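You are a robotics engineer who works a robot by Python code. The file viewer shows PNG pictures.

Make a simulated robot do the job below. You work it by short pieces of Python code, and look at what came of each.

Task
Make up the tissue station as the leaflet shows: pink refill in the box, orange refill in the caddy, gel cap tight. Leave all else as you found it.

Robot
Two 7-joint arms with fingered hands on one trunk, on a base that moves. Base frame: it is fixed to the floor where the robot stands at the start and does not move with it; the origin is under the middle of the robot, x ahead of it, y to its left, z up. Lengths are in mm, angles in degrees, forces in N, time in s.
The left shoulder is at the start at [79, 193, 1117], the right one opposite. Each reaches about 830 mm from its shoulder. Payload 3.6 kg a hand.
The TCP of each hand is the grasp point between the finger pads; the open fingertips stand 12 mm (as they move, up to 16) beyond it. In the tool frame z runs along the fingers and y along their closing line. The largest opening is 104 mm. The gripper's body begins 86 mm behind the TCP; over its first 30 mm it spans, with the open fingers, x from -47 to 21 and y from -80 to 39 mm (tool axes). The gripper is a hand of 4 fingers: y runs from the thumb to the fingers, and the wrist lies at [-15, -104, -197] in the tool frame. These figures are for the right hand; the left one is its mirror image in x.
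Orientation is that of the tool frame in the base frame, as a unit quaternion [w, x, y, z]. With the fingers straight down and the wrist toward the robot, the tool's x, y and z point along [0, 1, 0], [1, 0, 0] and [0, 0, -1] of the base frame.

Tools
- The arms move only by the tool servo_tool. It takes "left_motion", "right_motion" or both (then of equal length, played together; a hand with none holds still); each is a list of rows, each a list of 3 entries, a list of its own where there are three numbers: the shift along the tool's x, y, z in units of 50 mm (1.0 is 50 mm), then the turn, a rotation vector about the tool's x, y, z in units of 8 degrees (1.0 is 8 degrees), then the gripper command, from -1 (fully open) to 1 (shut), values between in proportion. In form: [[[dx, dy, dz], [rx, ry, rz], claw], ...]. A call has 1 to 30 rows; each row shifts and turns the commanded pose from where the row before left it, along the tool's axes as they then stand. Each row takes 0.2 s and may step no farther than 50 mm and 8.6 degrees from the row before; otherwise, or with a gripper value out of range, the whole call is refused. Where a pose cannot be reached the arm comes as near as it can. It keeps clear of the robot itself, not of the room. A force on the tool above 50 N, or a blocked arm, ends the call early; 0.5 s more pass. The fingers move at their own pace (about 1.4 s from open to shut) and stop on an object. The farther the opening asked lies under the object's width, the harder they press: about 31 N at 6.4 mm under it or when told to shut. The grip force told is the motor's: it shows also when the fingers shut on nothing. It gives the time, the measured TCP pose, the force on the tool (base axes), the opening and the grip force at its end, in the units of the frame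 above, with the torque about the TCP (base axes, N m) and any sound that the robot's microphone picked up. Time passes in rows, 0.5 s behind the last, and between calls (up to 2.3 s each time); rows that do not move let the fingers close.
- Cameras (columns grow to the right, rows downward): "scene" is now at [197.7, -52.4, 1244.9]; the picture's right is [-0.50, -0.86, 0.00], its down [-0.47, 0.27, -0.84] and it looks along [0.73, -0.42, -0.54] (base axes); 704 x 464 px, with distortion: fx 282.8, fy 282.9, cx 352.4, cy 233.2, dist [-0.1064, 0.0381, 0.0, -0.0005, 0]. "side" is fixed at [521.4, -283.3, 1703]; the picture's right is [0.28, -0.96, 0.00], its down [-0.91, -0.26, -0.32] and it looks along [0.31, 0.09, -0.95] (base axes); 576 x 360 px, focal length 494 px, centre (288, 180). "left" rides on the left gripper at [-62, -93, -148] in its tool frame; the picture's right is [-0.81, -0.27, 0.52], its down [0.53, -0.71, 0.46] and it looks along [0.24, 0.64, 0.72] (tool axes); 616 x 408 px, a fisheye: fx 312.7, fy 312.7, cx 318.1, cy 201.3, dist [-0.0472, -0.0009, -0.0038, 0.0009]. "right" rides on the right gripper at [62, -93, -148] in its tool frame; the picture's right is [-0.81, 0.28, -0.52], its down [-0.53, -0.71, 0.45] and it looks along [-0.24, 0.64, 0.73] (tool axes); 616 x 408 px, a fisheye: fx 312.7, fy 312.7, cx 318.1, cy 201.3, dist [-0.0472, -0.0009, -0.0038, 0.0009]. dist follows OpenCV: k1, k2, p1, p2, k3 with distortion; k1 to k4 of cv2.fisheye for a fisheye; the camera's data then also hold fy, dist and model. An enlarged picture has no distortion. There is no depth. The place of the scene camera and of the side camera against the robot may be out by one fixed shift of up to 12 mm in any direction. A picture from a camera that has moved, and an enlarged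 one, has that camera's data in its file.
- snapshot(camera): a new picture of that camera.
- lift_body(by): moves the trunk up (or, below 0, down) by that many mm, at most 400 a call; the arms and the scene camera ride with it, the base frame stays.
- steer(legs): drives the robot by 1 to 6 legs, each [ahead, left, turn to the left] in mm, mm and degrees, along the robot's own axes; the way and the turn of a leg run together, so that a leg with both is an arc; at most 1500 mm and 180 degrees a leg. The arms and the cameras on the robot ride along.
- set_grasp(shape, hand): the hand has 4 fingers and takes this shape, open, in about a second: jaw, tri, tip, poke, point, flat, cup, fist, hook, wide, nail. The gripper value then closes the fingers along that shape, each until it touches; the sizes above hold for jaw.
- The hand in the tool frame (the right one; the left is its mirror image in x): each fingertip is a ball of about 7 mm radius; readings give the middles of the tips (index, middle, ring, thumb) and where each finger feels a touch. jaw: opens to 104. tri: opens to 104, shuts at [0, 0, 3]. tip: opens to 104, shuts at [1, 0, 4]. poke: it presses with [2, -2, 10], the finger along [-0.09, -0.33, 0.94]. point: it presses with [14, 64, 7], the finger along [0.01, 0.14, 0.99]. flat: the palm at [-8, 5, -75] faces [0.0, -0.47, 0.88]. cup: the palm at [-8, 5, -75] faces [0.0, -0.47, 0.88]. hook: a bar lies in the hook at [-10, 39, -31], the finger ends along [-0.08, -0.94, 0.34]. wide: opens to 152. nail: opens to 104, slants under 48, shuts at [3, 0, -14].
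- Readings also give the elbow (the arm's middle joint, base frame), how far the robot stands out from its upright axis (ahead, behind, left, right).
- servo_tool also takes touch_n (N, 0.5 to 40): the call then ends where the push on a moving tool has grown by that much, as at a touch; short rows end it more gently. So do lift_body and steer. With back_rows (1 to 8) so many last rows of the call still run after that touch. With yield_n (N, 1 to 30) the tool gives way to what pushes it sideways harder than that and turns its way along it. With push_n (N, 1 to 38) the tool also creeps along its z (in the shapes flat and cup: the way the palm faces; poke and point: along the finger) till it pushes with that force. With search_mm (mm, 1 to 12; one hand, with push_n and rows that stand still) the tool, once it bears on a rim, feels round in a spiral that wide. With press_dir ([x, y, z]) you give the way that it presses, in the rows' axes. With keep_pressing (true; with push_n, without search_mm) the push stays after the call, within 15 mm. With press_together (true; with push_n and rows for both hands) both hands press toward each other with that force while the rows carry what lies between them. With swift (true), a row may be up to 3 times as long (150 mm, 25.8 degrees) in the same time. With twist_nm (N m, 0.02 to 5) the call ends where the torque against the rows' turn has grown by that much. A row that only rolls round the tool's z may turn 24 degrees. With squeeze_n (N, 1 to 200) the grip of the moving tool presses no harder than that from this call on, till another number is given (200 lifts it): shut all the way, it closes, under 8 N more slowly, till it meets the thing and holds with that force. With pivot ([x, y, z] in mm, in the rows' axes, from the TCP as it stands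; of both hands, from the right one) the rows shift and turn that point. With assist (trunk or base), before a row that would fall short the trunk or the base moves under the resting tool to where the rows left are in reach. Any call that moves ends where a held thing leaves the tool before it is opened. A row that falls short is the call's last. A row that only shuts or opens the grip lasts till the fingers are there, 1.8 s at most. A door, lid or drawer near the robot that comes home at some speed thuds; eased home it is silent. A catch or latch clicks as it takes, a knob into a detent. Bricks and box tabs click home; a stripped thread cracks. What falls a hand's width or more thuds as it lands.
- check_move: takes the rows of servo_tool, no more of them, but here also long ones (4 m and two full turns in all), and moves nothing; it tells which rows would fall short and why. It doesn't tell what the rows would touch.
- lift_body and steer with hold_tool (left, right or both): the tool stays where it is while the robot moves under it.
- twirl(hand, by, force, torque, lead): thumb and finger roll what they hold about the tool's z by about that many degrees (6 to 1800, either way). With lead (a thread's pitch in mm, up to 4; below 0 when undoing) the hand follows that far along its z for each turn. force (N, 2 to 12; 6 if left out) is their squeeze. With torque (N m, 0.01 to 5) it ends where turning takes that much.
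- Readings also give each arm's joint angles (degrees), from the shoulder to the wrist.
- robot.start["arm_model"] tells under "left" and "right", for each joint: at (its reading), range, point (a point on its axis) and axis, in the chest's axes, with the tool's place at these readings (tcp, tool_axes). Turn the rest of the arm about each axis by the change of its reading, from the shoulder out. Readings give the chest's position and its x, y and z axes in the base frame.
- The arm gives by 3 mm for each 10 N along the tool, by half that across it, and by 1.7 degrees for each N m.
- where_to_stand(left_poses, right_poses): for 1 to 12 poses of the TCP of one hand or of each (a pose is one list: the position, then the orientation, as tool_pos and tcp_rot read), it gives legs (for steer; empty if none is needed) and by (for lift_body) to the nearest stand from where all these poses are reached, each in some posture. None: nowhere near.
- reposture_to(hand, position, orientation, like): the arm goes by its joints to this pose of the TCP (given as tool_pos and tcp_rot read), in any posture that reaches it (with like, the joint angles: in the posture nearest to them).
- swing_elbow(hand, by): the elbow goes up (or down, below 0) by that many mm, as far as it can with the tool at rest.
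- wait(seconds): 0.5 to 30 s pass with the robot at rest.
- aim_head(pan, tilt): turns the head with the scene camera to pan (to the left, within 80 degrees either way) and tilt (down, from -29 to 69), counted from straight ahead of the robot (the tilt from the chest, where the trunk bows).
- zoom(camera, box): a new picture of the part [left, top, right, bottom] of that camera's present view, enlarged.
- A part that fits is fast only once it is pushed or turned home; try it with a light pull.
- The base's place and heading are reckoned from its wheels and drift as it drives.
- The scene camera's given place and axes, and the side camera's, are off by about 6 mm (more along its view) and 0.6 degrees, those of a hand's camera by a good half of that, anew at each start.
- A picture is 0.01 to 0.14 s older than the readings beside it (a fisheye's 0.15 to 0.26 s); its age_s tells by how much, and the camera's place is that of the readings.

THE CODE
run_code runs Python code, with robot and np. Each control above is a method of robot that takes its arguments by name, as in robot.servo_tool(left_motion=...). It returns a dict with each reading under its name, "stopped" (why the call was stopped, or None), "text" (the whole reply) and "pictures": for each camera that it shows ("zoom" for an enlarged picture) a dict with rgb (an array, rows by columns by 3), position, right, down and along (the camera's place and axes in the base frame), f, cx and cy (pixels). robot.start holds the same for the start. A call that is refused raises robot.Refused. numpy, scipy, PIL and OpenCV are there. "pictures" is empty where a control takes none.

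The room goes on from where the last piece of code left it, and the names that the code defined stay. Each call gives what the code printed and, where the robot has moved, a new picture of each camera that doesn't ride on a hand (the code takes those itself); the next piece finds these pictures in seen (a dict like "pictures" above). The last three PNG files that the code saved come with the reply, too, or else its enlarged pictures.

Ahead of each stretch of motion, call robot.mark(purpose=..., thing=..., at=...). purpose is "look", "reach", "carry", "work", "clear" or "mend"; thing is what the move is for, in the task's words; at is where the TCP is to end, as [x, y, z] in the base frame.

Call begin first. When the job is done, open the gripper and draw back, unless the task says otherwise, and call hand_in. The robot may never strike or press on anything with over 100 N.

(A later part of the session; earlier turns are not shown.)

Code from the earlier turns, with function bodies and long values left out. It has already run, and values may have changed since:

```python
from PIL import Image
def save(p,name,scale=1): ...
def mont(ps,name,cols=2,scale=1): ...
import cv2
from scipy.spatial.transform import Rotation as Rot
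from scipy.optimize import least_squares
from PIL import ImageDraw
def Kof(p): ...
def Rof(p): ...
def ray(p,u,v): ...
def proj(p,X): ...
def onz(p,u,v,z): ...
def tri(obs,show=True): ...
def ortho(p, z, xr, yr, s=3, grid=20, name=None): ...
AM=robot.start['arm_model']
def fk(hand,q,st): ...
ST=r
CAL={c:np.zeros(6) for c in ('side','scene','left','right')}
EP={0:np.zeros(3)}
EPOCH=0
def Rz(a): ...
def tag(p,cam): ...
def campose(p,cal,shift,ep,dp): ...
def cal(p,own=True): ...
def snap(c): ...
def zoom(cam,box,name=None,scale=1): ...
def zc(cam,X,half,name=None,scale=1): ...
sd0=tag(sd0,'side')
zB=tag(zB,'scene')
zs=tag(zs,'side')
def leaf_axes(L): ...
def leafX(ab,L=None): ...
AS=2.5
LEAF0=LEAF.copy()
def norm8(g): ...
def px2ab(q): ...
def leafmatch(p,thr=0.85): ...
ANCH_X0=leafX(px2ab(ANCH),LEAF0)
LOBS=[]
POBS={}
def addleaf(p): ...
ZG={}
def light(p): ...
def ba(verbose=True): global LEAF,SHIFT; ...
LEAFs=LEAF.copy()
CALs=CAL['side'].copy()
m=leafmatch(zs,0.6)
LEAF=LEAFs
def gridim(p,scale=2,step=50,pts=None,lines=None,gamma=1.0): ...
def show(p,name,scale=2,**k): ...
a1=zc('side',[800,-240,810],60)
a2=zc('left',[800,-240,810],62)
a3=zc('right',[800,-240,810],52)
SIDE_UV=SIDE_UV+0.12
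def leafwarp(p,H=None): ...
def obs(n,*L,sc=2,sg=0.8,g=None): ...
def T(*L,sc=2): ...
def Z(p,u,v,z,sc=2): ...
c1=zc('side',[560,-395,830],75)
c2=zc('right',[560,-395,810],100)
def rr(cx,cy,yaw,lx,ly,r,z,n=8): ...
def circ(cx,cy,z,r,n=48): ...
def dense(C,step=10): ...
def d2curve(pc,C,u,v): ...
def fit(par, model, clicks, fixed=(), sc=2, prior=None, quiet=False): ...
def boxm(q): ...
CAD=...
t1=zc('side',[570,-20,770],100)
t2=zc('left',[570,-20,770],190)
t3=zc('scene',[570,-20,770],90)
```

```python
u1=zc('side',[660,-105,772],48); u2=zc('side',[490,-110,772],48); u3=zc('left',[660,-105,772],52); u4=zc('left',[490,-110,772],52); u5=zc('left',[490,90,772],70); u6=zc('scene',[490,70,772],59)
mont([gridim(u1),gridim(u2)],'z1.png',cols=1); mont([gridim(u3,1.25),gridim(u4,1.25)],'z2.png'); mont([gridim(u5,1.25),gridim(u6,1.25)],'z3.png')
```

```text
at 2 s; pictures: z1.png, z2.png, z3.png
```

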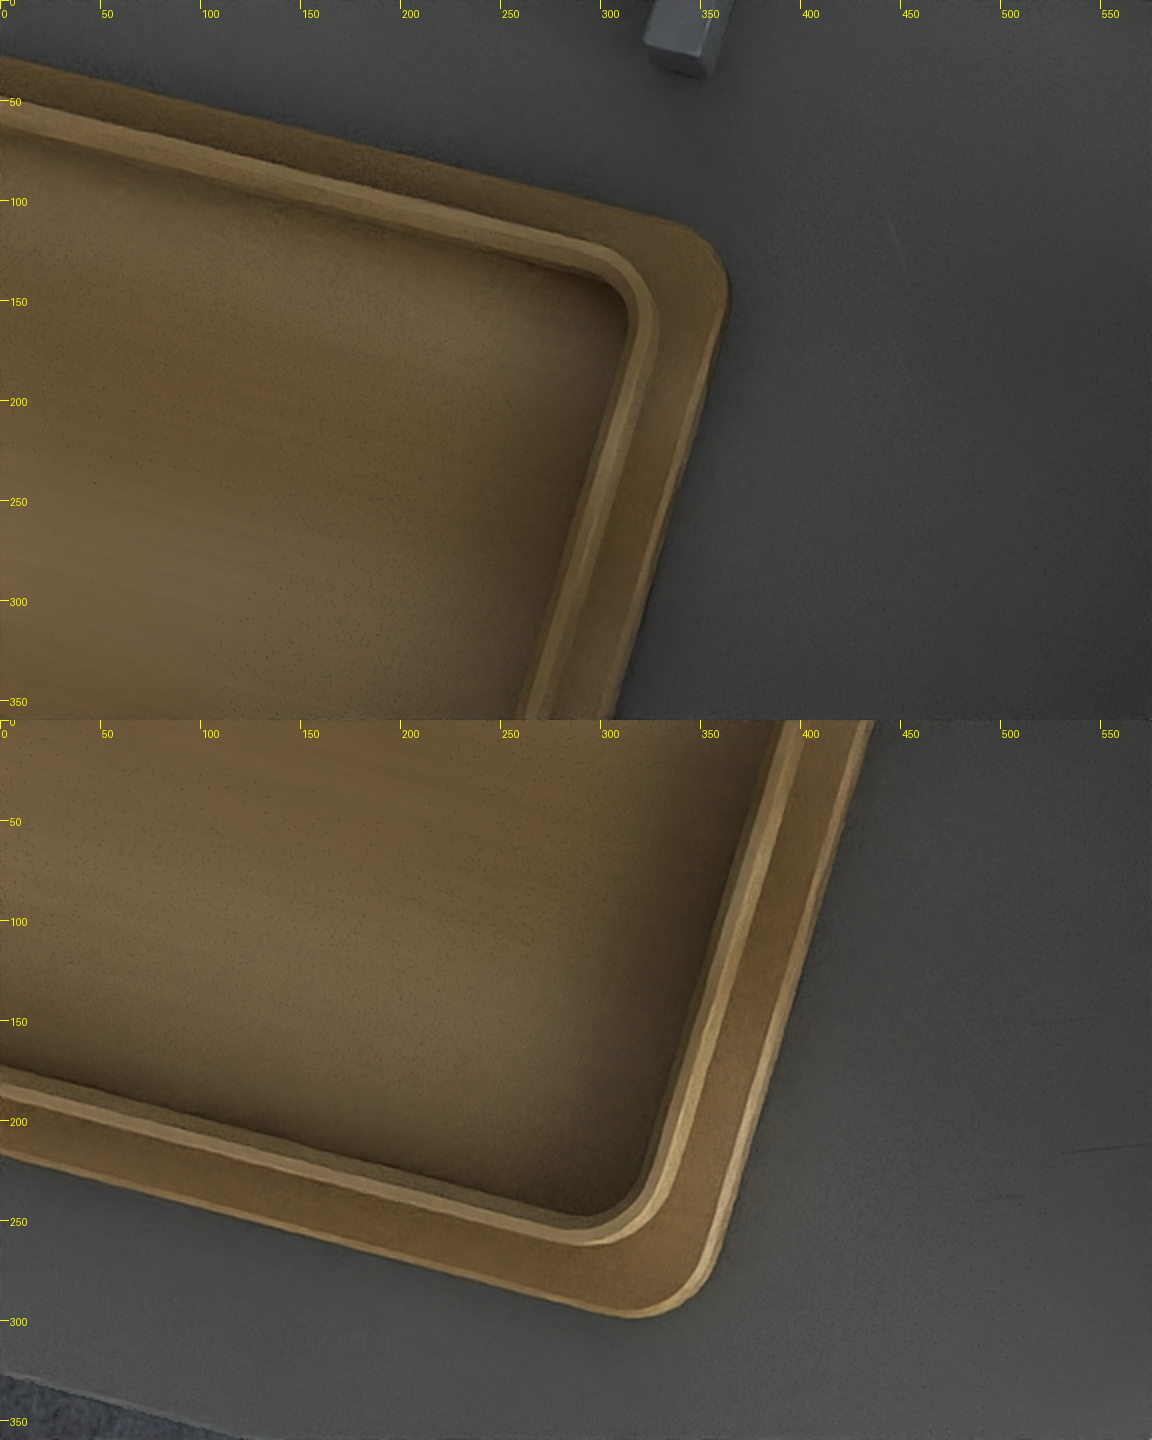

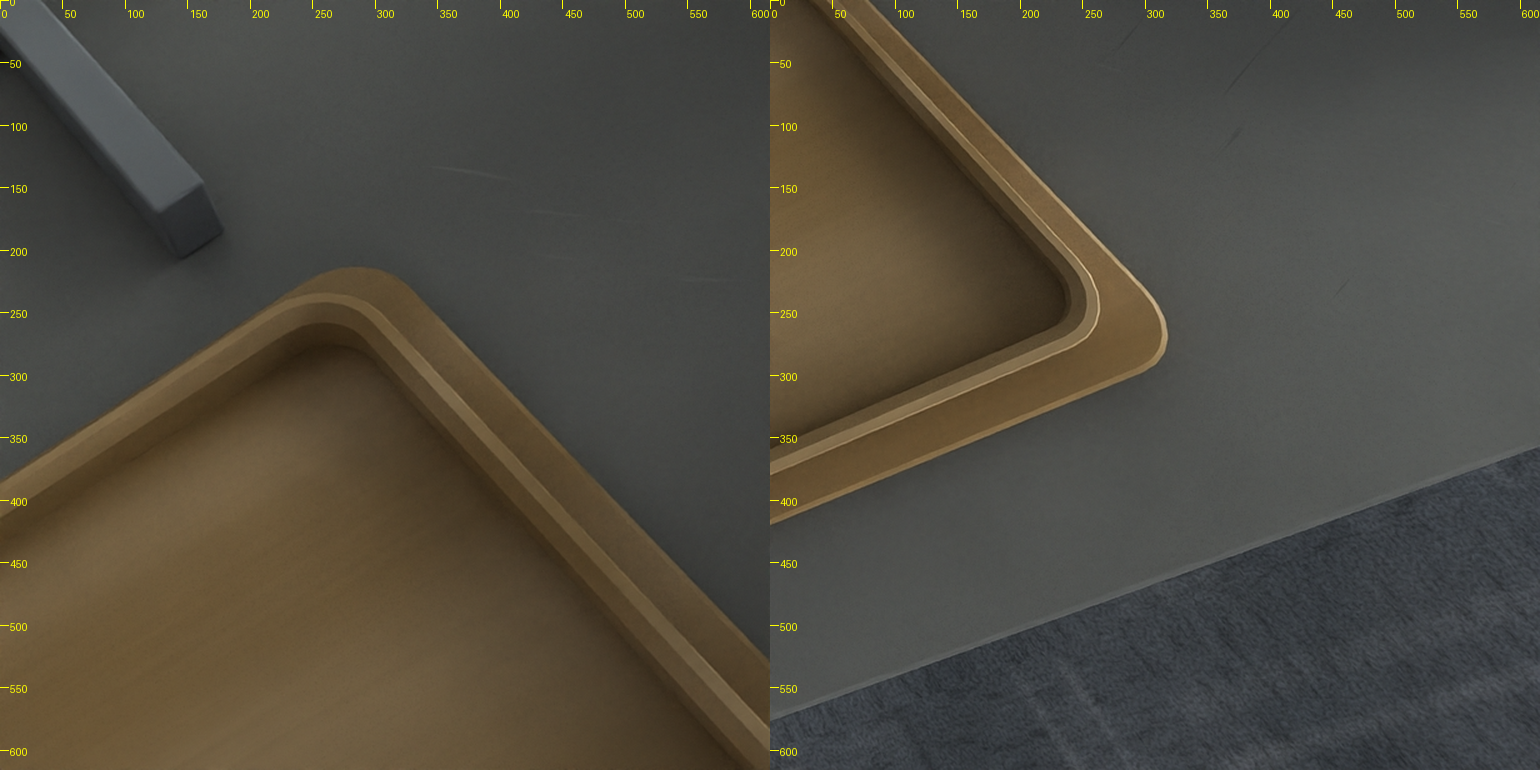

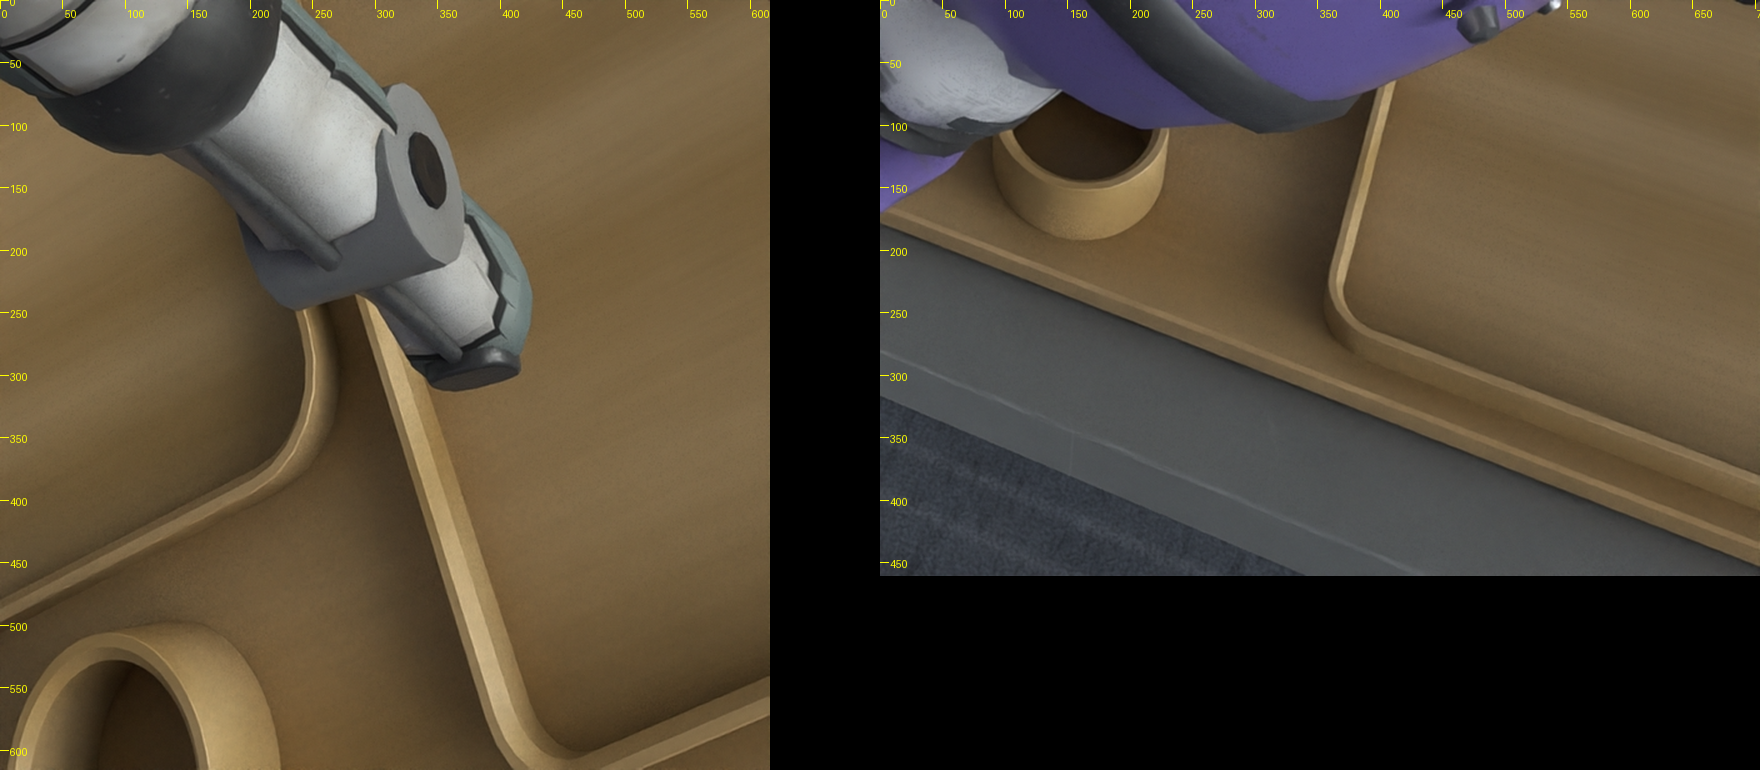

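```python
def S_(L,s,dx=0,dy=0): return [((u-dx)*2/s,(v-dy)*2/s) for u,v in L]
def rimm(q): return dict(top=rr(q['x'],q['y'],q['a'],q['lx'],q['ly'],q['r'],q['zt']))
REC=fit(dict(x=575,y=-20,a=2,lx=196,ly=190,r=12,zt=775),rimm,[
 (u1,'top',[(100,118),(300,164),(500,215),(600,241)]),
 (u2,'top',S_([(100,1121),(300,1172),(500,1229),(585,1246),(700,1090),(750,920),(790,760)],2,0,720)),
 (u3,'top',S_([(100,418),(200,355),(450,375),(600,538),(750,705),(325,293)],1.25)),
 (u4,'top',S_([(850,444),(1000,377),(950,122),(1050,228),(1099,305)],1.25,770)),
 (u5,'top',S_([(400,425),(450,590),(480,690)],1.25)),
 (u6,'top',S_([(1361,160),(1340,235),(1450,366),(1650,440)],1.25,880))])
print('H end bottom',T((u3,182*1.6,260*1.6),(u1,651,67)),T((u3,224*1.6,232*1.6),(u1,708,79)),'top',T((u3,161*1.6,210*1.6),(u1,645,42)))
b1=zc('scene',[560,410,800],66); b2=zc('side',[800,300,790],90); b3=zc('scene',[800,400,800],59)
show(b1,'z1.png',gamma=.8); show(b2,'z2.png',gamma=.8); show(b3,'z3.png',gamma=.8)
```

```text
x=578.46(0.1) y=-25.80(0.1) a=1.74(0.1) lx=194.94(0.2) ly=188.10(0.2) r=13.88(0.3) zt=776.96(0.2)
  res px [-2.   0.4  0.4  0.3  1.1 -0.5  0.7  2.1  4.8  4.1 -0.   0.9 -0.   0.5  0.2 -2.3 -0.9  1.7 -2.  -1.4 -0.2 -0.1 -0.2 -0.1  0.1 -0.1  0.4 -1.  -3.1]
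[710.8 -98.8 759.1] res [0.1 0.1]
[ 711.8 -107.9  758.1] res [0.1 0.1]
[711.5 -99.5 773.7] res [0.1 0.1]
H end bottom [710.8 -98.8 759.1] [ 711.8 -107.9  758.1] top [711.5 -99.5 773.7]
at 2 s; pictures: z1.png, z2.png, z3.png
```

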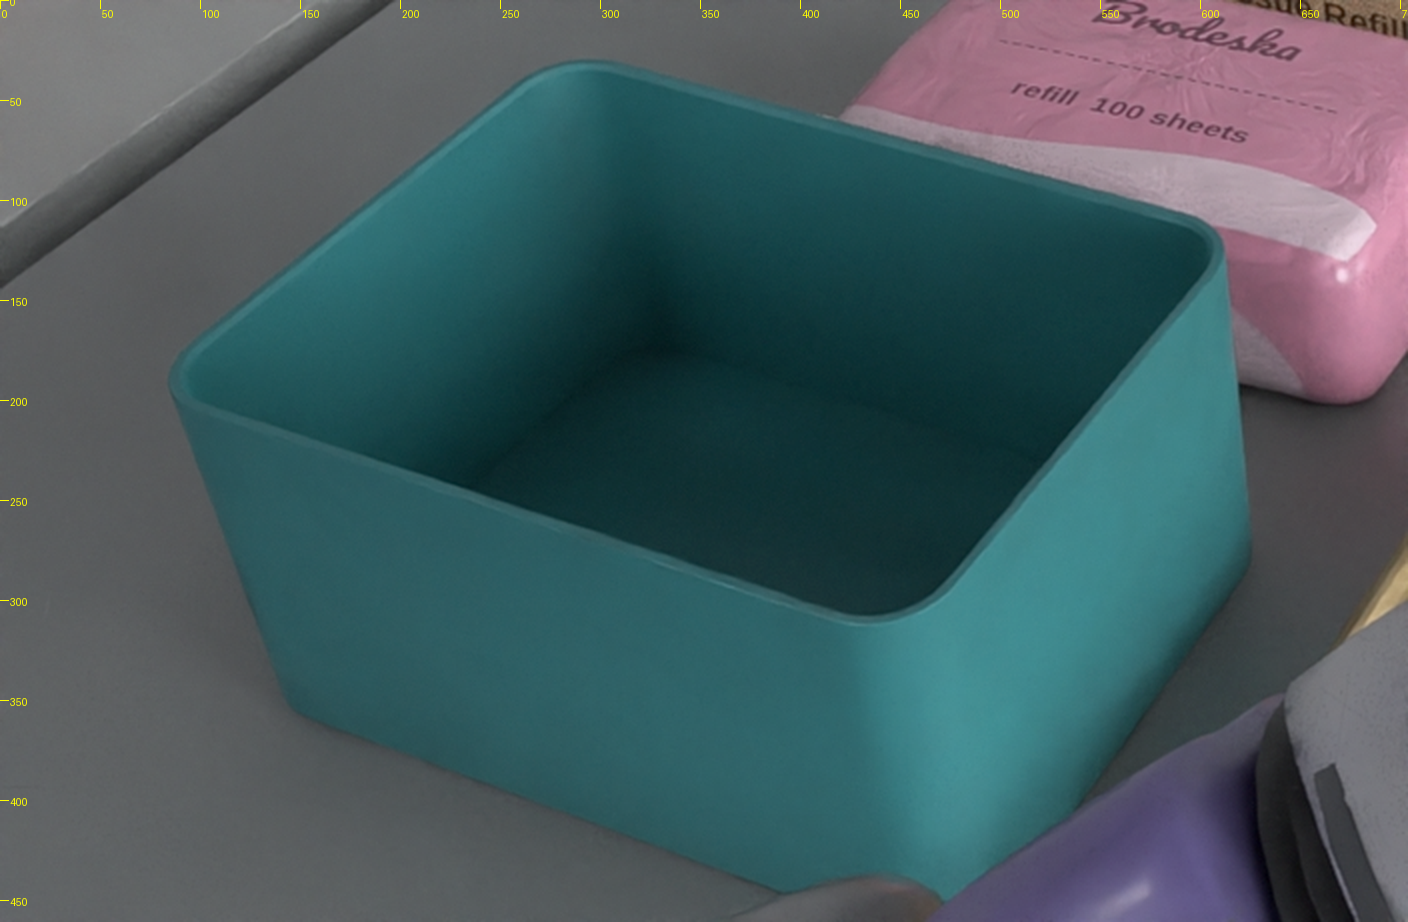

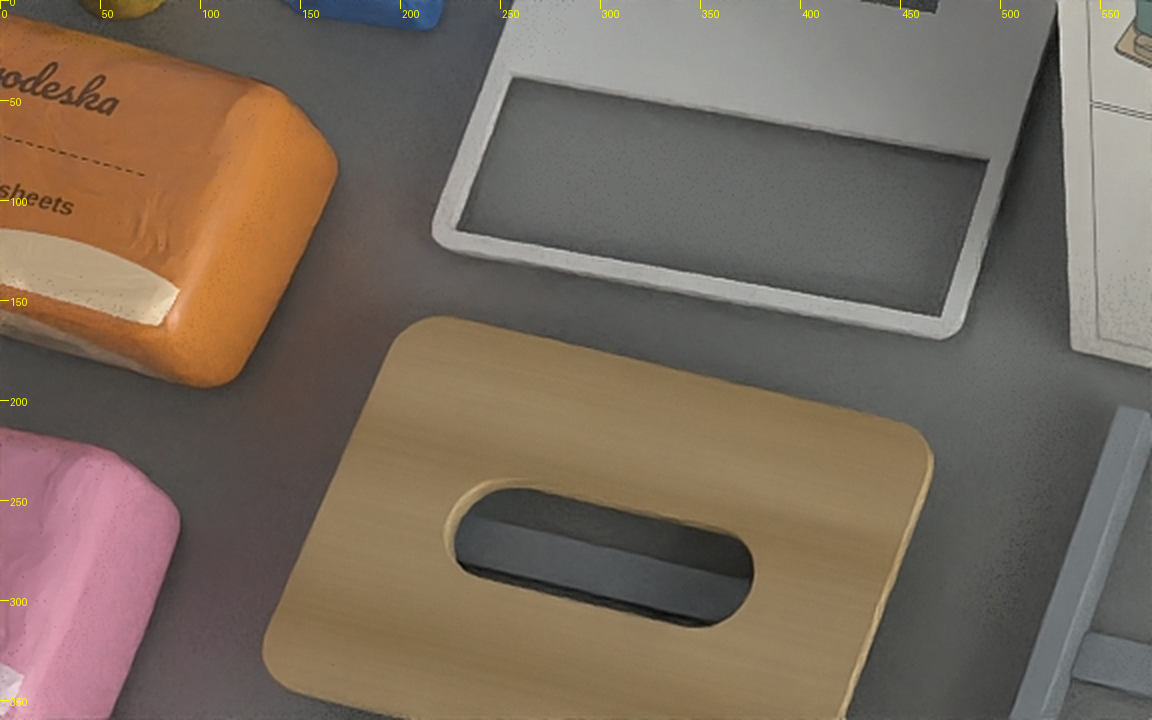

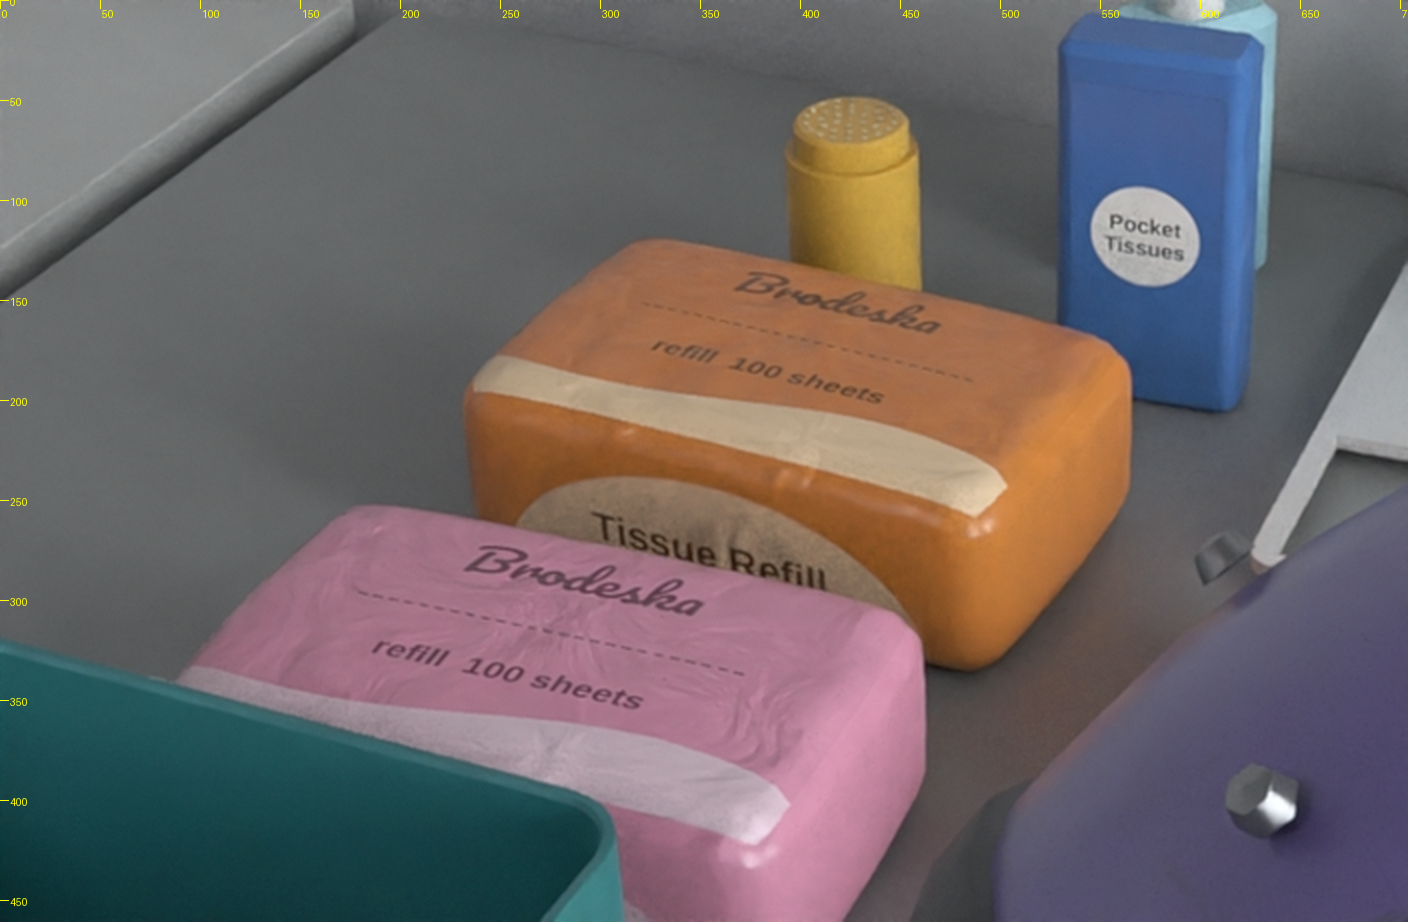

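```python
ZT=758.7
BOX=fit(dict(x=560,y=410,a=2,lx=125,ly=175,r=14,zt=840,zb=ZT,t=3),boxm,[
 (b1,'top',[(200,339),(350,213),(500,89),(590,60),(700,81),(950,149),(1150,204),(1205,219),(169,381)]),
 (b1,'inn',[(400,460),(650,544),(800,603),(870,616),(1000,521),(1150,342),(1212,250)]),
 (b1,'bot',[(310,718),(500,786),(700,860),(1100,775),(1200,636),(1245,572)])],fixed=('zb','t'))
print('orange dash end',T((b2,146,176),(b3,974,380)),'band corner',T((b2,179,290),(b3,1008,487)),T((b2,160,325),(b3,978,517)))
print('pink band',T((b2,23,679),(b3,790,803)))
print('cover window corner',T((b2,512,75),(b3,1337,436)))
for u,v in ((512,75),(990,159),(941,316),(456,230)): print(Z(b2,u,v,769))
def quat(R): x,y,z,w=Rot.from_matrix(R).as_quat(); return [float(w),float(x),float(y),float(z)]
def mat(q): return Rot.from_quat([q[1],q[2],q[3],q[0]]).as_matrix()
RD=np.array([[0,1,0],[1,0,0],[0,0,-1.]])
def ori(yaw=0,pitch=0,roll=0):
    # fingers down; yaw: where the thumb->finger line points; pitch>0: fingers tilt away from the wrist; roll about the closing line
    return Rz(yaw)@Rot.from_euler('y',-pitch,degrees=True).as_matrix()@Rot.from_euler('x',roll,degrees=True).as_matrix()@RD
def pose(p,R): return [float(x) for x in p]+quat(R)
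for nm,L,Rr in (('tray',[pose([490,235,850],ori()),pose([590,185,850],ori())],[pose([520,-25,850],ori())]),
  ('gel',[pose([1000,375,830],ori(10))],None),('cover',[pose([960,210,770],ori(5))],None),('green',None,[pose([980,-445,850],ori(-10))]),
  ('div',None,[pose([836,-247,825],ori()),pose([545,-25,840],ori())])):
    kw={}
    if L: kw['left_poses']=L
    if Rr: kw['right_poses']=Rr
    print(nm,robot.where_to_stand(**kw)['text'])
```

```text
x=558.18(0.3) y=401.35(0.3) a=2.16(0.2) lx=132.14(0.5) ly=183.15(0.5) r=17.79(0.8) zt=844.39(0.4)
  res px [-2.   0.5  2.1 -0.3  0.9 -0.  -1.1  0.4 -0.2 -3.6 -2.6  2.   0.6  0.5  0.8  0.   0.8  0.1  0.4 -0.5 -0.4 -0.7]
[839.9 347.4 814.8] res [0.3 0.3]
[808.6 324.1 808.5] res [0.2 0.2]
[796.7 326.1 806.4] res [0. 0.]
orange dash end [839.9 347.4 814.8] band corner [808.6 324.1 808.5] [796.7 326.1 806.4]
[678.6 312.  809.8] res [0.3 0.3]
pink band [678.6 312.  809.8]
[925.3 282.3 767.4] res [0.9 0.9]
cover window corner [925.3 282.3 767.4]
[924.4 280.3 769. ]
[939.3 116.7 769. ]
[881.3 111.4 769. ]
[866.2 274.4 769. ]
tray legs: []
by: 100.0
gel legs: [[375.0, 75.0, 0.0]]
by: 0.0
cover legs: [[300.0, 0.0, 0.0]]
by: -100.0
green legs: [[375.0, -75.0, 0.0]]
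by: 0.0
div legs: [[225.0, -75.0, 0.0]]
by: 0.0
at 2 s; pictures: scene, side
```

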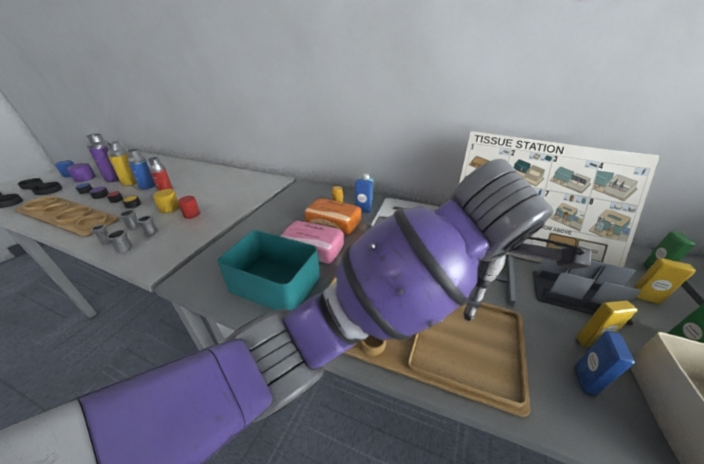

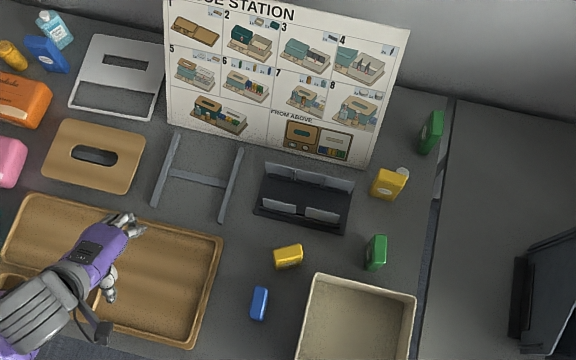

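```python
k1=zoom('right',[0,200,250,408]); k2=zoom('left',[380,200,616,408])
show(k1,'z1.png',1.5); show(k2,'z2.png',1.5)
print({a:b for a,b in k1.items() if a in('f','cx','cy')},{a:b for a,b in k2.items() if a in('f','cx','cy')})
print(Z(t2,600,658,ZT),Z(t2,1200,437,ZT),Z(t2,100,831,ZT))
print('feet',Z(t2,650,960,30),Z(t2,850,930,30))
```

```text
{'f': 286.2, 'cx': 613.6, 'cy': 2.0} {'f': 286.4, 'cx': 1.7, 'cy': 1.7}
[442.7 -55.1 758.7] [ 450.9 -235.7  758.7] [434.8 190.8 758.7]
feet [103.1  98.2  30. ] [103.9 -94.1  30. ]
at 2 s; pictures: z1.png, z2.png
```

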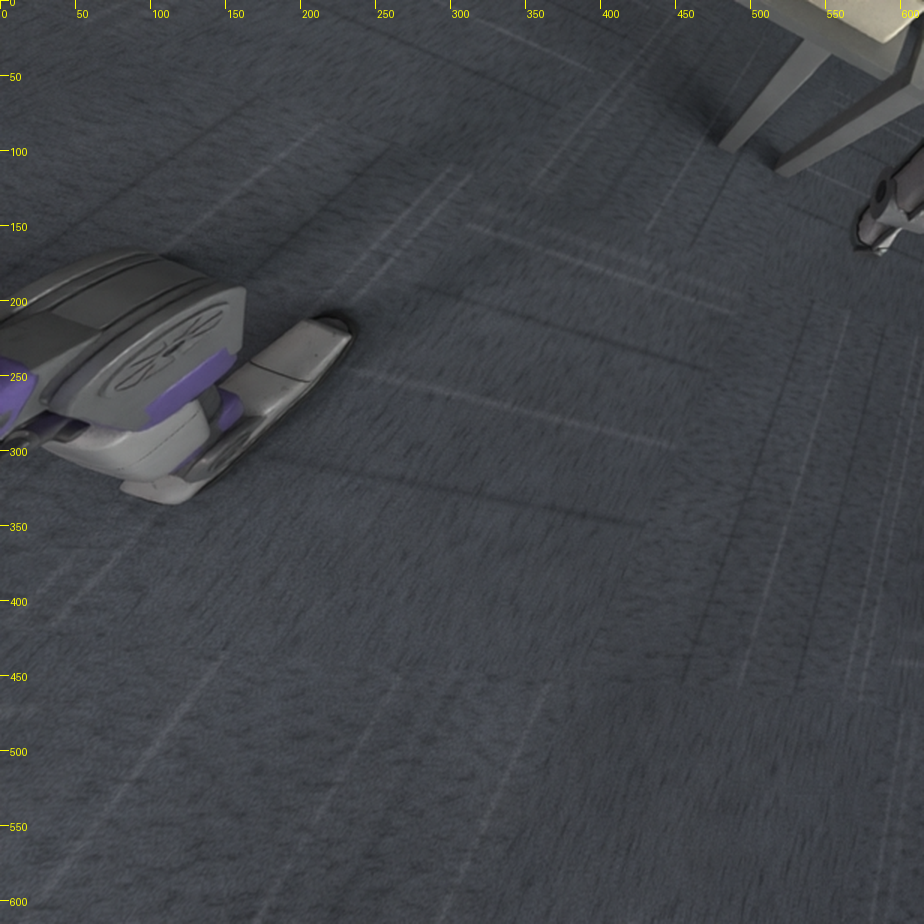

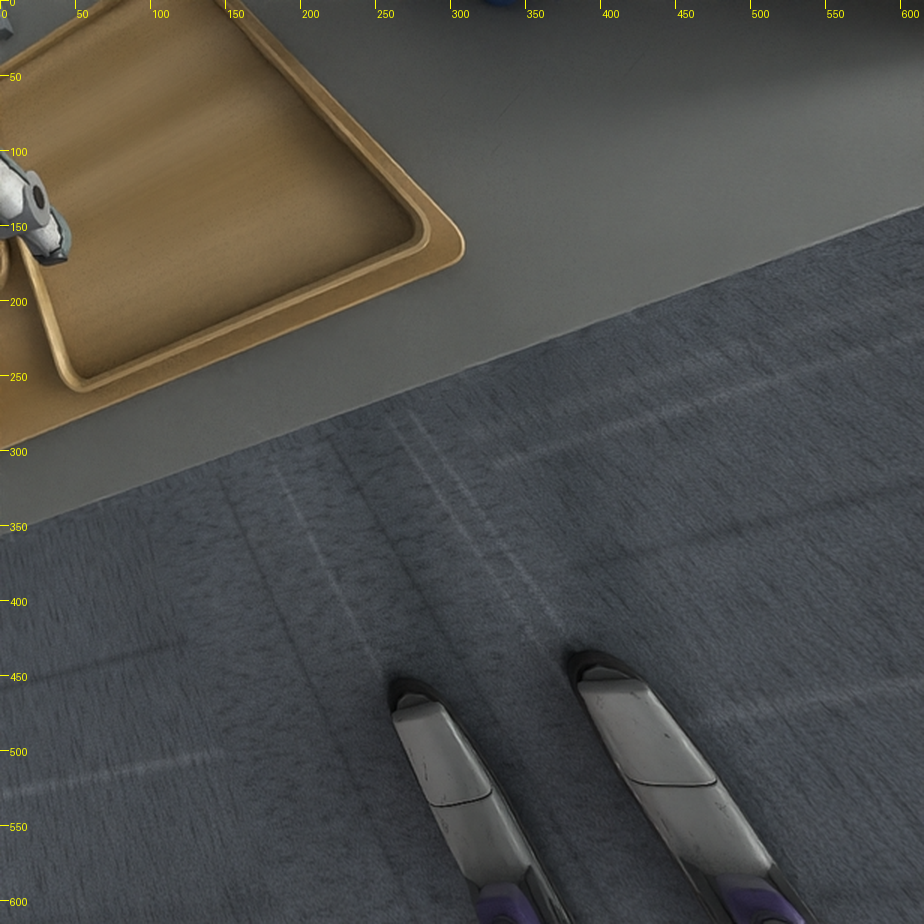

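```python
AX={h:[np.array(a)/np.linalg.norm(a) for a in AM[h]['axis']] for h in AM}; PT={h:np.array(AM[h]['point']) for h in AM}
def rod(a,t):
    K=np.array([[0,-a[2],a[1]],[a[2],0,-a[0]],[-a[1],a[0],0]]); return np.eye(3)+np.sin(t)*K+(1-np.cos(t))*K@K
def fkc(h,q):
    m=AM[h]; R=np.eye(3); t=np.zeros(3); pts=[]; ax=[]
    for i in range(7):
        pts.append(R@PT[h][i]+t); ax.append(R@AX[h][i]); Ri=rod(AX[h][i],np.radians(q[i]-m['at'][i])); t=R@(PT[h][i]-Ri@PT[h][i])+t; R=R@Ri
    return R@m['tcp']+t,R@np.array(m['tool_axes']).T,np.array(pts),np.array(ax)
def ik(h,P,R,chest,q0,it=60,null=0.0):
    c,C=chest; p=C.T@(np.array(P,float)-c); Rt=C.T@R; q=np.array(q0,float); lim=np.array(AM[h]['range']); mid=lim.mean(1); hw=(lim[:,1]-lim[:,0])/2
    for k in range(it):
        x,Rx,pts,ax=fkc(h,q); e=np.r_[(p-x)/200,Rot.from_matrix(Rt@Rx.T).as_rotvec()]
        if np.abs(e).max()<1e-3 and (null==0 or k>it-10): break
        J=np.vstack([np.cross(ax,x-pts).T/200,ax.T]); Jp=J.T@np.linalg.inv(J@J.T+1e-3*np.eye(6)); dq=Jp@e
        if null and k<it-10: dq+=(np.eye(7)-Jp@J)@(-null*((q-mid)/hw)**5)
        dq*=min(1,0.4/np.abs(dq).max()); q=np.clip(q+np.degrees(dq),lim[:,0]+1,lim[:,1]-1)
    return q,np.abs(e).max()<5e-3,pts@C.T+c
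def chest_of(st,d=(0,0,0)): return np.array(st['chest position'])+d,np.array(st['chest axes']).T
SEEDS=[[30,30,-10,80,0,-40,0],[30,80,-50,90,20,-30,60],[60,60,-60,70,0,-30,60],[50,20,0,60,0,-30,0]]
def reach(h,P,R,chest):
    best=None; lim=np.array(AM[h]['range'])
    for s in SEEDS:
        q,ok,pts=ik(h,P,R,chest,s,50,0.3)
        if ok:
            m=np.minimum(q-lim[:,0],lim[:,1]-q).min()
            if best is None or m>best[0]: best=(m,q,pts[3])
    return best
tests=[('left','boxpick',[558,401,830],ori(2)),('left','boxplace',[603,175,840],ori(2)),('left','orange',[840,390,800],ori(2)),('left','orangeplace',[612,-25,860],ori(2)),
('left','cover',[950,200,770],ori(5)),('left','cover p20',[950,200,770],ori(5,20)),('left','coverplace',[573,-26,852],ori(2)),('left','cadL',[573,-309,825],ori(-88)),('right','cadR',[576,-485,825],ori(92)),('left','cadL2',[575,62,835],ori(-88)),('right','cadR2',[580,-113,835],ori(92)),
('right','longdiv',[836,-247,830],ori(2)),('right','longplace',[554,-26,840],ori(2)),('right','shortplace',[515,5,840],ori(92)),('right','packplace',[520,35,870],ori(2))]
for d in ((0,0,0),(100,-100,0),(200,0,0),(200,0,80),(300,0,0)):
    print('stand',d)
    for h,n,P,R in tests:
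        b=reach(h,P,R,chest_of(ST,d)); print('   ',n,None if b is None else (round(b[0]),b[1].round(),b[2].round()))
```

```text
stand (0, 0, 0)
    boxpick (48, array([ 83.,  74., -59.,  96.,  62., -51.,  29.]), array([ 175.,  485., 1059.]))
    boxplace (41, array([ 94.,  45., -67., 101.,  41., -74.,  56.]), array([ 297.,  393., 1016.]))
    orange None
    orangeplace (32, array([105.,  15., -78.,  86.,  39., -83.,  71.]), array([ 377.,  244., 1035.]))
    cover None
    cover p20 None
    coverplace (28, array([105.,  17., -82.,  96.,  38., -87.,  78.]), array([ 374.,  259., 1035.]))
    cadL None
    cadR None
    cadL2 (43, array([ 99.,  30., -66.,  74.,  96., -72., -53.]), array([ 344.,  325., 1017.]))
    cadR2 (38, array([ 99.,  33., -65.,  69., 101., -77., -64.]), array([ 337., -341., 1023.]))
    longdiv None
    longplace (31, array([100.,  28., -79., 106.,  37., -84.,  73.]), array([ 349., -315., 1018.]))
    shortplace (47, array([ 98.,  29., -70.,  88.,  92., -68., -40.]), array([ 345., -317., 1011.]))
    packplace (26, array([112.,  20., -88., 108.,  44., -89.,  86.]), array([ 377., -270., 1065.]))
stand (100, -100, 0)
    boxpick (44, array([ 69.,  96., -59., 100.,  84., -31.,  12.]), array([ 184.,  406., 1135.]))
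    boxplace (22, array([ 80.,  71., -58., 122.,  45., -67.,  56.]), array([ 282.,  379., 1045.]))
    orange None
    orangeplace (24, array([102.,  38., -80., 120.,  39., -90.,  80.]), array([ 428.,  264., 1035.]))
    cover None
    cover p20 None
    coverplace (16, array([102.,  40., -83., 128.,  38., -93.,  86.]), array([ 423.,  271., 1034.]))
    cadL (22, array([ 99.,  -1., -77.,  75.,  76., -61., -19.]), array([ 469.,   61., 1004.]))
    cadR (30, array([ 91.,  68., -63.,  72., 117., -85., -93.]), array([ 308., -571., 1056.]))
    cadL2 (42, array([ 91.,  56., -65., 102., 102., -67., -51.]), array([ 353.,  338., 1029.]))
    cadR2 (45, array([ 96.,  35., -70.,  99.,  91., -66., -36.]), array([ 427., -449., 1008.]))
    longdiv (43, array([101.,  20., -63.,  54.,  45., -61.,  30.]), array([ 465., -377., 1023.]))
    longplace (20, array([110.,  13., -94., 114.,  40., -95.,  99.]), array([ 482., -332., 1051.]))
    shortplace (39, array([ 96.,  20., -75., 105.,  76., -65., -14.]), array([ 455., -374.,  995.]))
    packplace (20, array([121.,  -1., -99., 110.,  51., -95., 110.]), array([ 490., -260., 1109.]))
stand (200, 0, 0)
    boxpick (11, array([ 58., 114., -64., 133.,  36., -24.,  68.]), array([ 245.,  489., 1213.]))
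    boxplace None
    orange (65, array([ 90.,  57., -62.,  73.,  62., -50.,  20.]), array([ 450.,  439., 1027.]))
    orangeplace (15, array([ 118.,   18., -100.,  129.,   47.,  -98.,  113.]), array([ 583.,  263., 1095.]))
    cover (36, array([ 95.,  15., -49.,  38.,  35., -53.,  24.]), array([561., 255., 997.]))
    cover p20 (49, array([ 84.,  26., -56.,  63.,  12., -42.,  52.]), array([518., 310., 953.]))
    coverplace (10, array([ 116.,   15., -101.,  134.,   45., -104.,  119.]), array([ 585.,  248., 1080.]))
    cadL (8, array([ 99., -15., -84.,  76.,  65., -59.,   0.]), array([ 550.,   83., 1006.]))
    cadR (32, array([-12., 115.,  -7.,  73., -13.,  72.,  47.]), array([ 390., -476., 1193.]))
    cadL2 (17, array([ 88.,  53., -69., 127.,  83., -61., -21.]), array([ 459.,  426., 1010.]))
    cadR2 (20, array([ 86.,  61., -66., 124.,  93., -62., -37.]), array([ 429., -451., 1025.]))
    longdiv (52, array([ 92.,  49., -63.,  89.,  49., -63.,  38.]), array([ 481., -410., 1018.]))
    longplace None
    shortplace (9, array([ 89.,  42., -73., 135.,  71., -65.,  -5.]), array([ 492., -381.,  988.]))
    packplace (3, array([ 129.,    7., -107.,  141.,   55., -100.,  134.]), array([ 590., -200., 1148.]))
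stand (200, 0, 80)
    boxpick (19, array([ 50., 102., -67., 125.,  11., -25.,  87.]), array([ 277.,  504., 1238.]))
    boxplace (6, array([ 60.,  59., -61., 138.,  16., -81.,  74.]), array([ 376.,  449., 1045.]))
    orange (62, array([ 75.,  47., -46.,  64.,  54., -46.,  12.]), array([ 450.,  408., 1047.]))
    orangeplace (14, array([  37.,   -6.,  -41.,  123.,  -26., -101.,   32.]), array([327., 142., 892.]))
    cover None
    cover p20 (42, array([ 81.,  19., -56.,  45.,   4., -29.,  57.]), array([ 519.,  271., 1012.]))
    coverplace (16, array([ 27.,  -7., -43., 128., -33., -98.,  29.]), array([277., 133., 890.]))
    cadL (7, array([ 87., -16., -84.,  68.,  58., -54.,  -8.]), array([ 520.,   78., 1034.]))
    cadR (37, array([ 87.,  79., -83.,  65., -48.,  78.,  60.]), array([ 353., -493., 1150.]))
    cadL2 (24, array([ 80.,  51., -74., 120.,  76., -54., -28.]), array([ 446.,  418., 1058.]))
    cadR2 (26, array([ 80.,  58., -72., 118.,  87., -54., -44.]), array([ 424., -443., 1079.]))
    longdiv (60, array([ 84.,  45., -62.,  82.,  43., -55.,  38.]), array([ 475., -395., 1061.]))
    longplace (7, array([  45.,   23.,  -58.,  137.,   -9., -104.,   56.]), array([ 360., -289.,  911.]))
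    shortplace (16, array([ 77.,  42., -76., 128.,  62., -60., -14.]), array([ 461., -379., 1024.]))
    packplace (8, array([ 18.,  -9., -49., 136., -40., -98.,  23.]), array([ 226., -120.,  897.]))
stand (300, 0, 0)
    boxpick (1, array([ 65., 128., -87., 143.,  -3., -16.,  97.]), array([ 286.,  456., 1259.]))
    boxplace None
    orange (44, array([ 77.,  75., -59., 100.,  57., -48.,  35.]), array([ 465.,  487., 1054.]))
    orangeplace (2, array([ 127.,    5., -109.,  142.,   55., -103.,  140.]), array([ 691.,  194., 1140.]))
    cover (51, array([ 87.,  38., -63.,  82.,  36., -64.,  49.]), array([602., 363., 979.]))
    cover p20 (50, array([ 70.,  40., -53.,  94.,   6., -56.,  61.]), array([552., 374., 929.]))
    coverplace None
    cadL (7, array([ 93., -16., -88.,  93.,  51., -66.,  19.]), array([636.,  78., 980.]))
    cadR (33, array([ 24., 114., -44.,  91., -18.,  65.,  42.]), array([ 415., -485., 1224.]))
    cadL2 None
    cadR2 None
    longdiv (29, array([ 83.,  63., -61., 115.,  45., -67.,  51.]), array([ 516., -459., 1027.]))
    longplace None
    shortplace None
    packplace None
at 2 s; pictures: none, as the robot has not moved
```

```python
from scipy.spatial.transform import Slerp
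GR={'left':-1.,'right':-1.}; WMAX={'left':104.,'right':104.}
def upd(r,pr=True,hs=('left','right')):
    global ST
    if 'left_tool_pos' in r: ST=r
    if pr:
        if r.get('stopped'): print('STOPPED:',r['stopped'])
        known=('t:','left_','right_','trunk travel','robot x','stands out','chest ','head pan')
        for l in r['text'].split('\n'):
            if l.strip() and not l.startswith(known): print('  >',l)
        for h in hs:
            P,R=tcp(h); print(h,'P',P,'ypr',ypr(R),'F',r[h+'_ft_force'],'M',r[h+'_moment'],'w',r[h+'_width'],'g',r[h+'_grasp_force'],'q',np.round(r[h+'_joint angles']).astype(int).tolist(),'el',np.round(r[h+'_elbow']).astype(int).tolist())
            for k in r:
                if k.startswith(h+'_') and k[len(h)+1:] not in ('tool_pos','tcp_rot','ft_force','moment','width','grasp_force','shape','fingertips','joint angles','elbow'): print('   ',k,r[k])
    return r
def w2r(P,R=None):
    e=EP[EPOCH]; Q=Rz(-e[2]); p=Q@(np.array(P,float)-[e[0],e[1],0]); return p if R is None else (p,Q@R)
def r2w(P,R=None):
    e=EP[EPOCH]; Q=Rz(e[2]); p=Q@np.array(P,float)+[e[0],e[1],0]; return p if R is None else (p,Q@R)
def tcp(h): return r2w(ST[h+'_tool_pos'],mat(ST[h+'_tcp_rot']))
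def ypr(R):
    a=Rot.from_matrix(R@RD.T).as_euler('ZYX',degrees=True); return np.round([a[0],-a[1],a[2]],2).tolist()
def tips(h): P,R=tcp(h); return np.array(ST[h+'_fingertips'])@R.T+P
def gval(h,w): return float(np.clip(1-2*w/WMAX[h],-1,1))
def curve(P0,R0,wps,blend=40):
    Ps=[np.array(P0,float)]; Rs=[R0]
    for P,R in wps: Ps.append(Ps[-1] if P is None else np.array(P,float)); Rs.append(Rs[-1] if R is None else R)
    rs=Rot.from_matrix(np.array(Rs)); seg=[max(np.linalg.norm(Ps[i+1]-Ps[i]),np.degrees((rs[i].inv()*rs[i+1]).magnitude())*50/8.5,1e-3) for i in range(len(wps))]
    s=np.r_[0,np.cumsum(seg)]; sl=Slerp(s,rs); Ps=np.array(Ps)
    def lin(t): return np.array([np.interp(t,s,Ps[:,k]) for k in range(3)]),sl(np.clip(t,0,s[-1]))
    def f(t):
        for i in range(1,len(s)-1):
            b=min(blend,seg[i-1]/2,seg[i]/2)
            if abs(t-s[i])<b:
                u=(t-s[i]+b)/(2*b); (pa,ra),(pc,rc)=lin(s[i]-b),lin(s[i]+b)
                va=(rs[i].inv()*ra).as_rotvec(); vc=(rs[i].inv()*rc).as_rotvec()
                return (1-u)**2*pa+2*u*(1-u)*Ps[i]+u*u*pc,(rs[i]*Rot.from_rotvec((1-u)**2*va+u*u*vc)).as_matrix()
        p,r_=lin(t); return p,r_.as_matrix()
    return f,s[-1]
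def law(n,ease=True):
    v=np.ones(n)
    if ease and n>2:
        k=min(2,(n-1)//2)
        for i in range(k): v[i]=v[-1-i]=(i+1)/(k+1)
    return np.cumsum(v)/v.sum()
def nrows(L,v,ease=True):
    n=1
    while np.diff(np.r_[0,law(n,ease)]).max()*L>v: n+=1
    return n
def torows(P,R,poses,gs):
    rows=[]
    for (p,r_),g in zip(poses,gs):
        rows.append([(R.T@(p-P)/50).tolist(),(np.degrees(Rot.from_matrix(R.T@r_).as_rotvec())/8).tolist(),float(g)]); P,R=p,r_
    return rows
def plan(goals,v=45,grip=None,blend=40,ease=True,hold=0,gfrom=0.0):
    cs={h:curve(*tcp(h),w,blend) for h,w in goals.items()}; n=max(nrows(L,v,ease) for f,L in cs.values()); out={}
    for h,(f,L) in cs.items():
        g1=(grip or {}).get(h,GR[h]); lw=law(n,ease); poses=[f(t*L) for t in lw]; gs=[g1 if t>=gfrom else GR[h] for t in lw]
        out[h+'_motion']=torows(*tcp(h),poses+[poses[-1]]*hold,gs+[g1]*hold)
    return out
def chk(goals,**k):
    pl=plan(goals,**k); r=robot.check_move(**{a:b[:30] for a,b in pl.items()}); print(len(list(pl.values())[0]),'rows:',r['text'])
def go(goals,v=45,grip=None,blend=40,ease=True,hold=0,gfrom=0.0,pr=True,**kw):
    pl=plan(goals,v,grip,blend,ease,hold,gfrom); n=len(list(pl.values())[0])
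    for i in range(0,n,30):
        r=robot.servo_tool(**{a:b[i:i+30] for a,b in pl.items()},**kw)
        if r.get('stopped'): break
    GR.update(grip or {}); return upd(r,pr,list(goals))
def mark(purpose,thing,at): robot.mark(purpose=purpose,thing=thing,at=[float(x) for x in w2r(at)])
def shape(h,s):
    r=robot.set_grasp(shape=s,hand=h); GR[h]=-1.; WMAX[h]=152. if s=='wide' else 104.; upd(r,False); print(s,r[h+'_width'],r[h+'_fingertips'],r.get('stopped'))
G={'left':[([575,150,915],None),([558,397,885],ori(2.1))]}
chk(G)
```

```text
12 rows: every row is in reach
left fingertips at the last pose, as now bent (base frame): [[616.0, 394.0, 883.0], [616.0, 411.0, 882.0], [616.0, 428.0, 886.0], [499.0, 395.0, 884.0]]
at 2 s; pictures: scene, side
```

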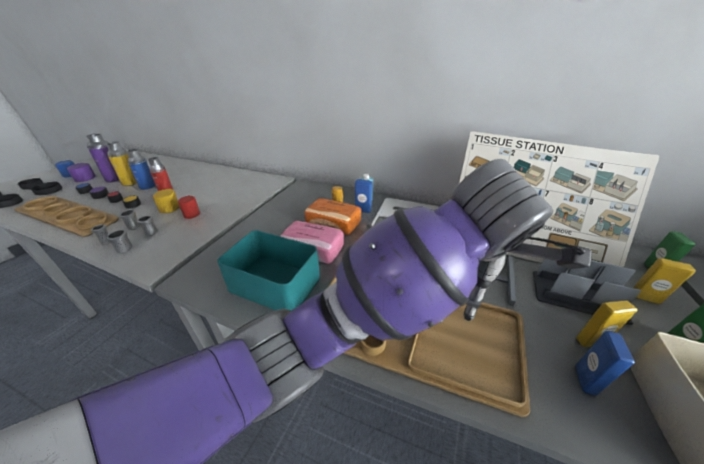

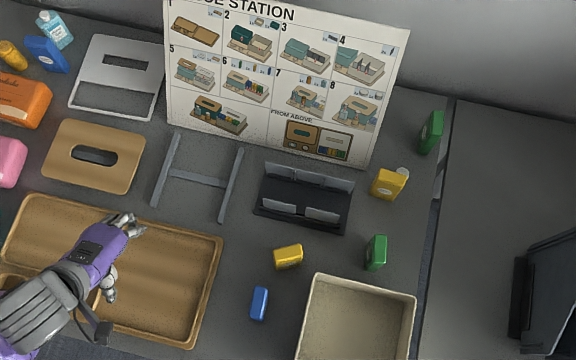

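```python
mark('reach','tissue box',[558,397,885])
shape('left','wide')
go(G)
sc=snap('scene'); lf=snap('left')
show(sc,'z1.png'); show(lf,'z2.png')
```

```text
wide 151.3 [[-6.5, 81.9, -14.2], [11.1, 80.7, -12.0], [28.0, 79.2, -13.5], [1.2, -82.2, -13.8]] None
  > left joints allow a turn about the tool's z of: [100.0, -160.0]
left P [557.7 397.4 885.5] ypr [2.11, -0.0, 0.0] F [0.3, -0.4, 0.0] M [-0.01, -0.02, -0.02] w 152.0 g 0.0 q [59, 54, -6, 99, 50, -82, 13] el [190, 445, 965]
at 5 s; pictures: scene, side, z1.png, z2.png
```

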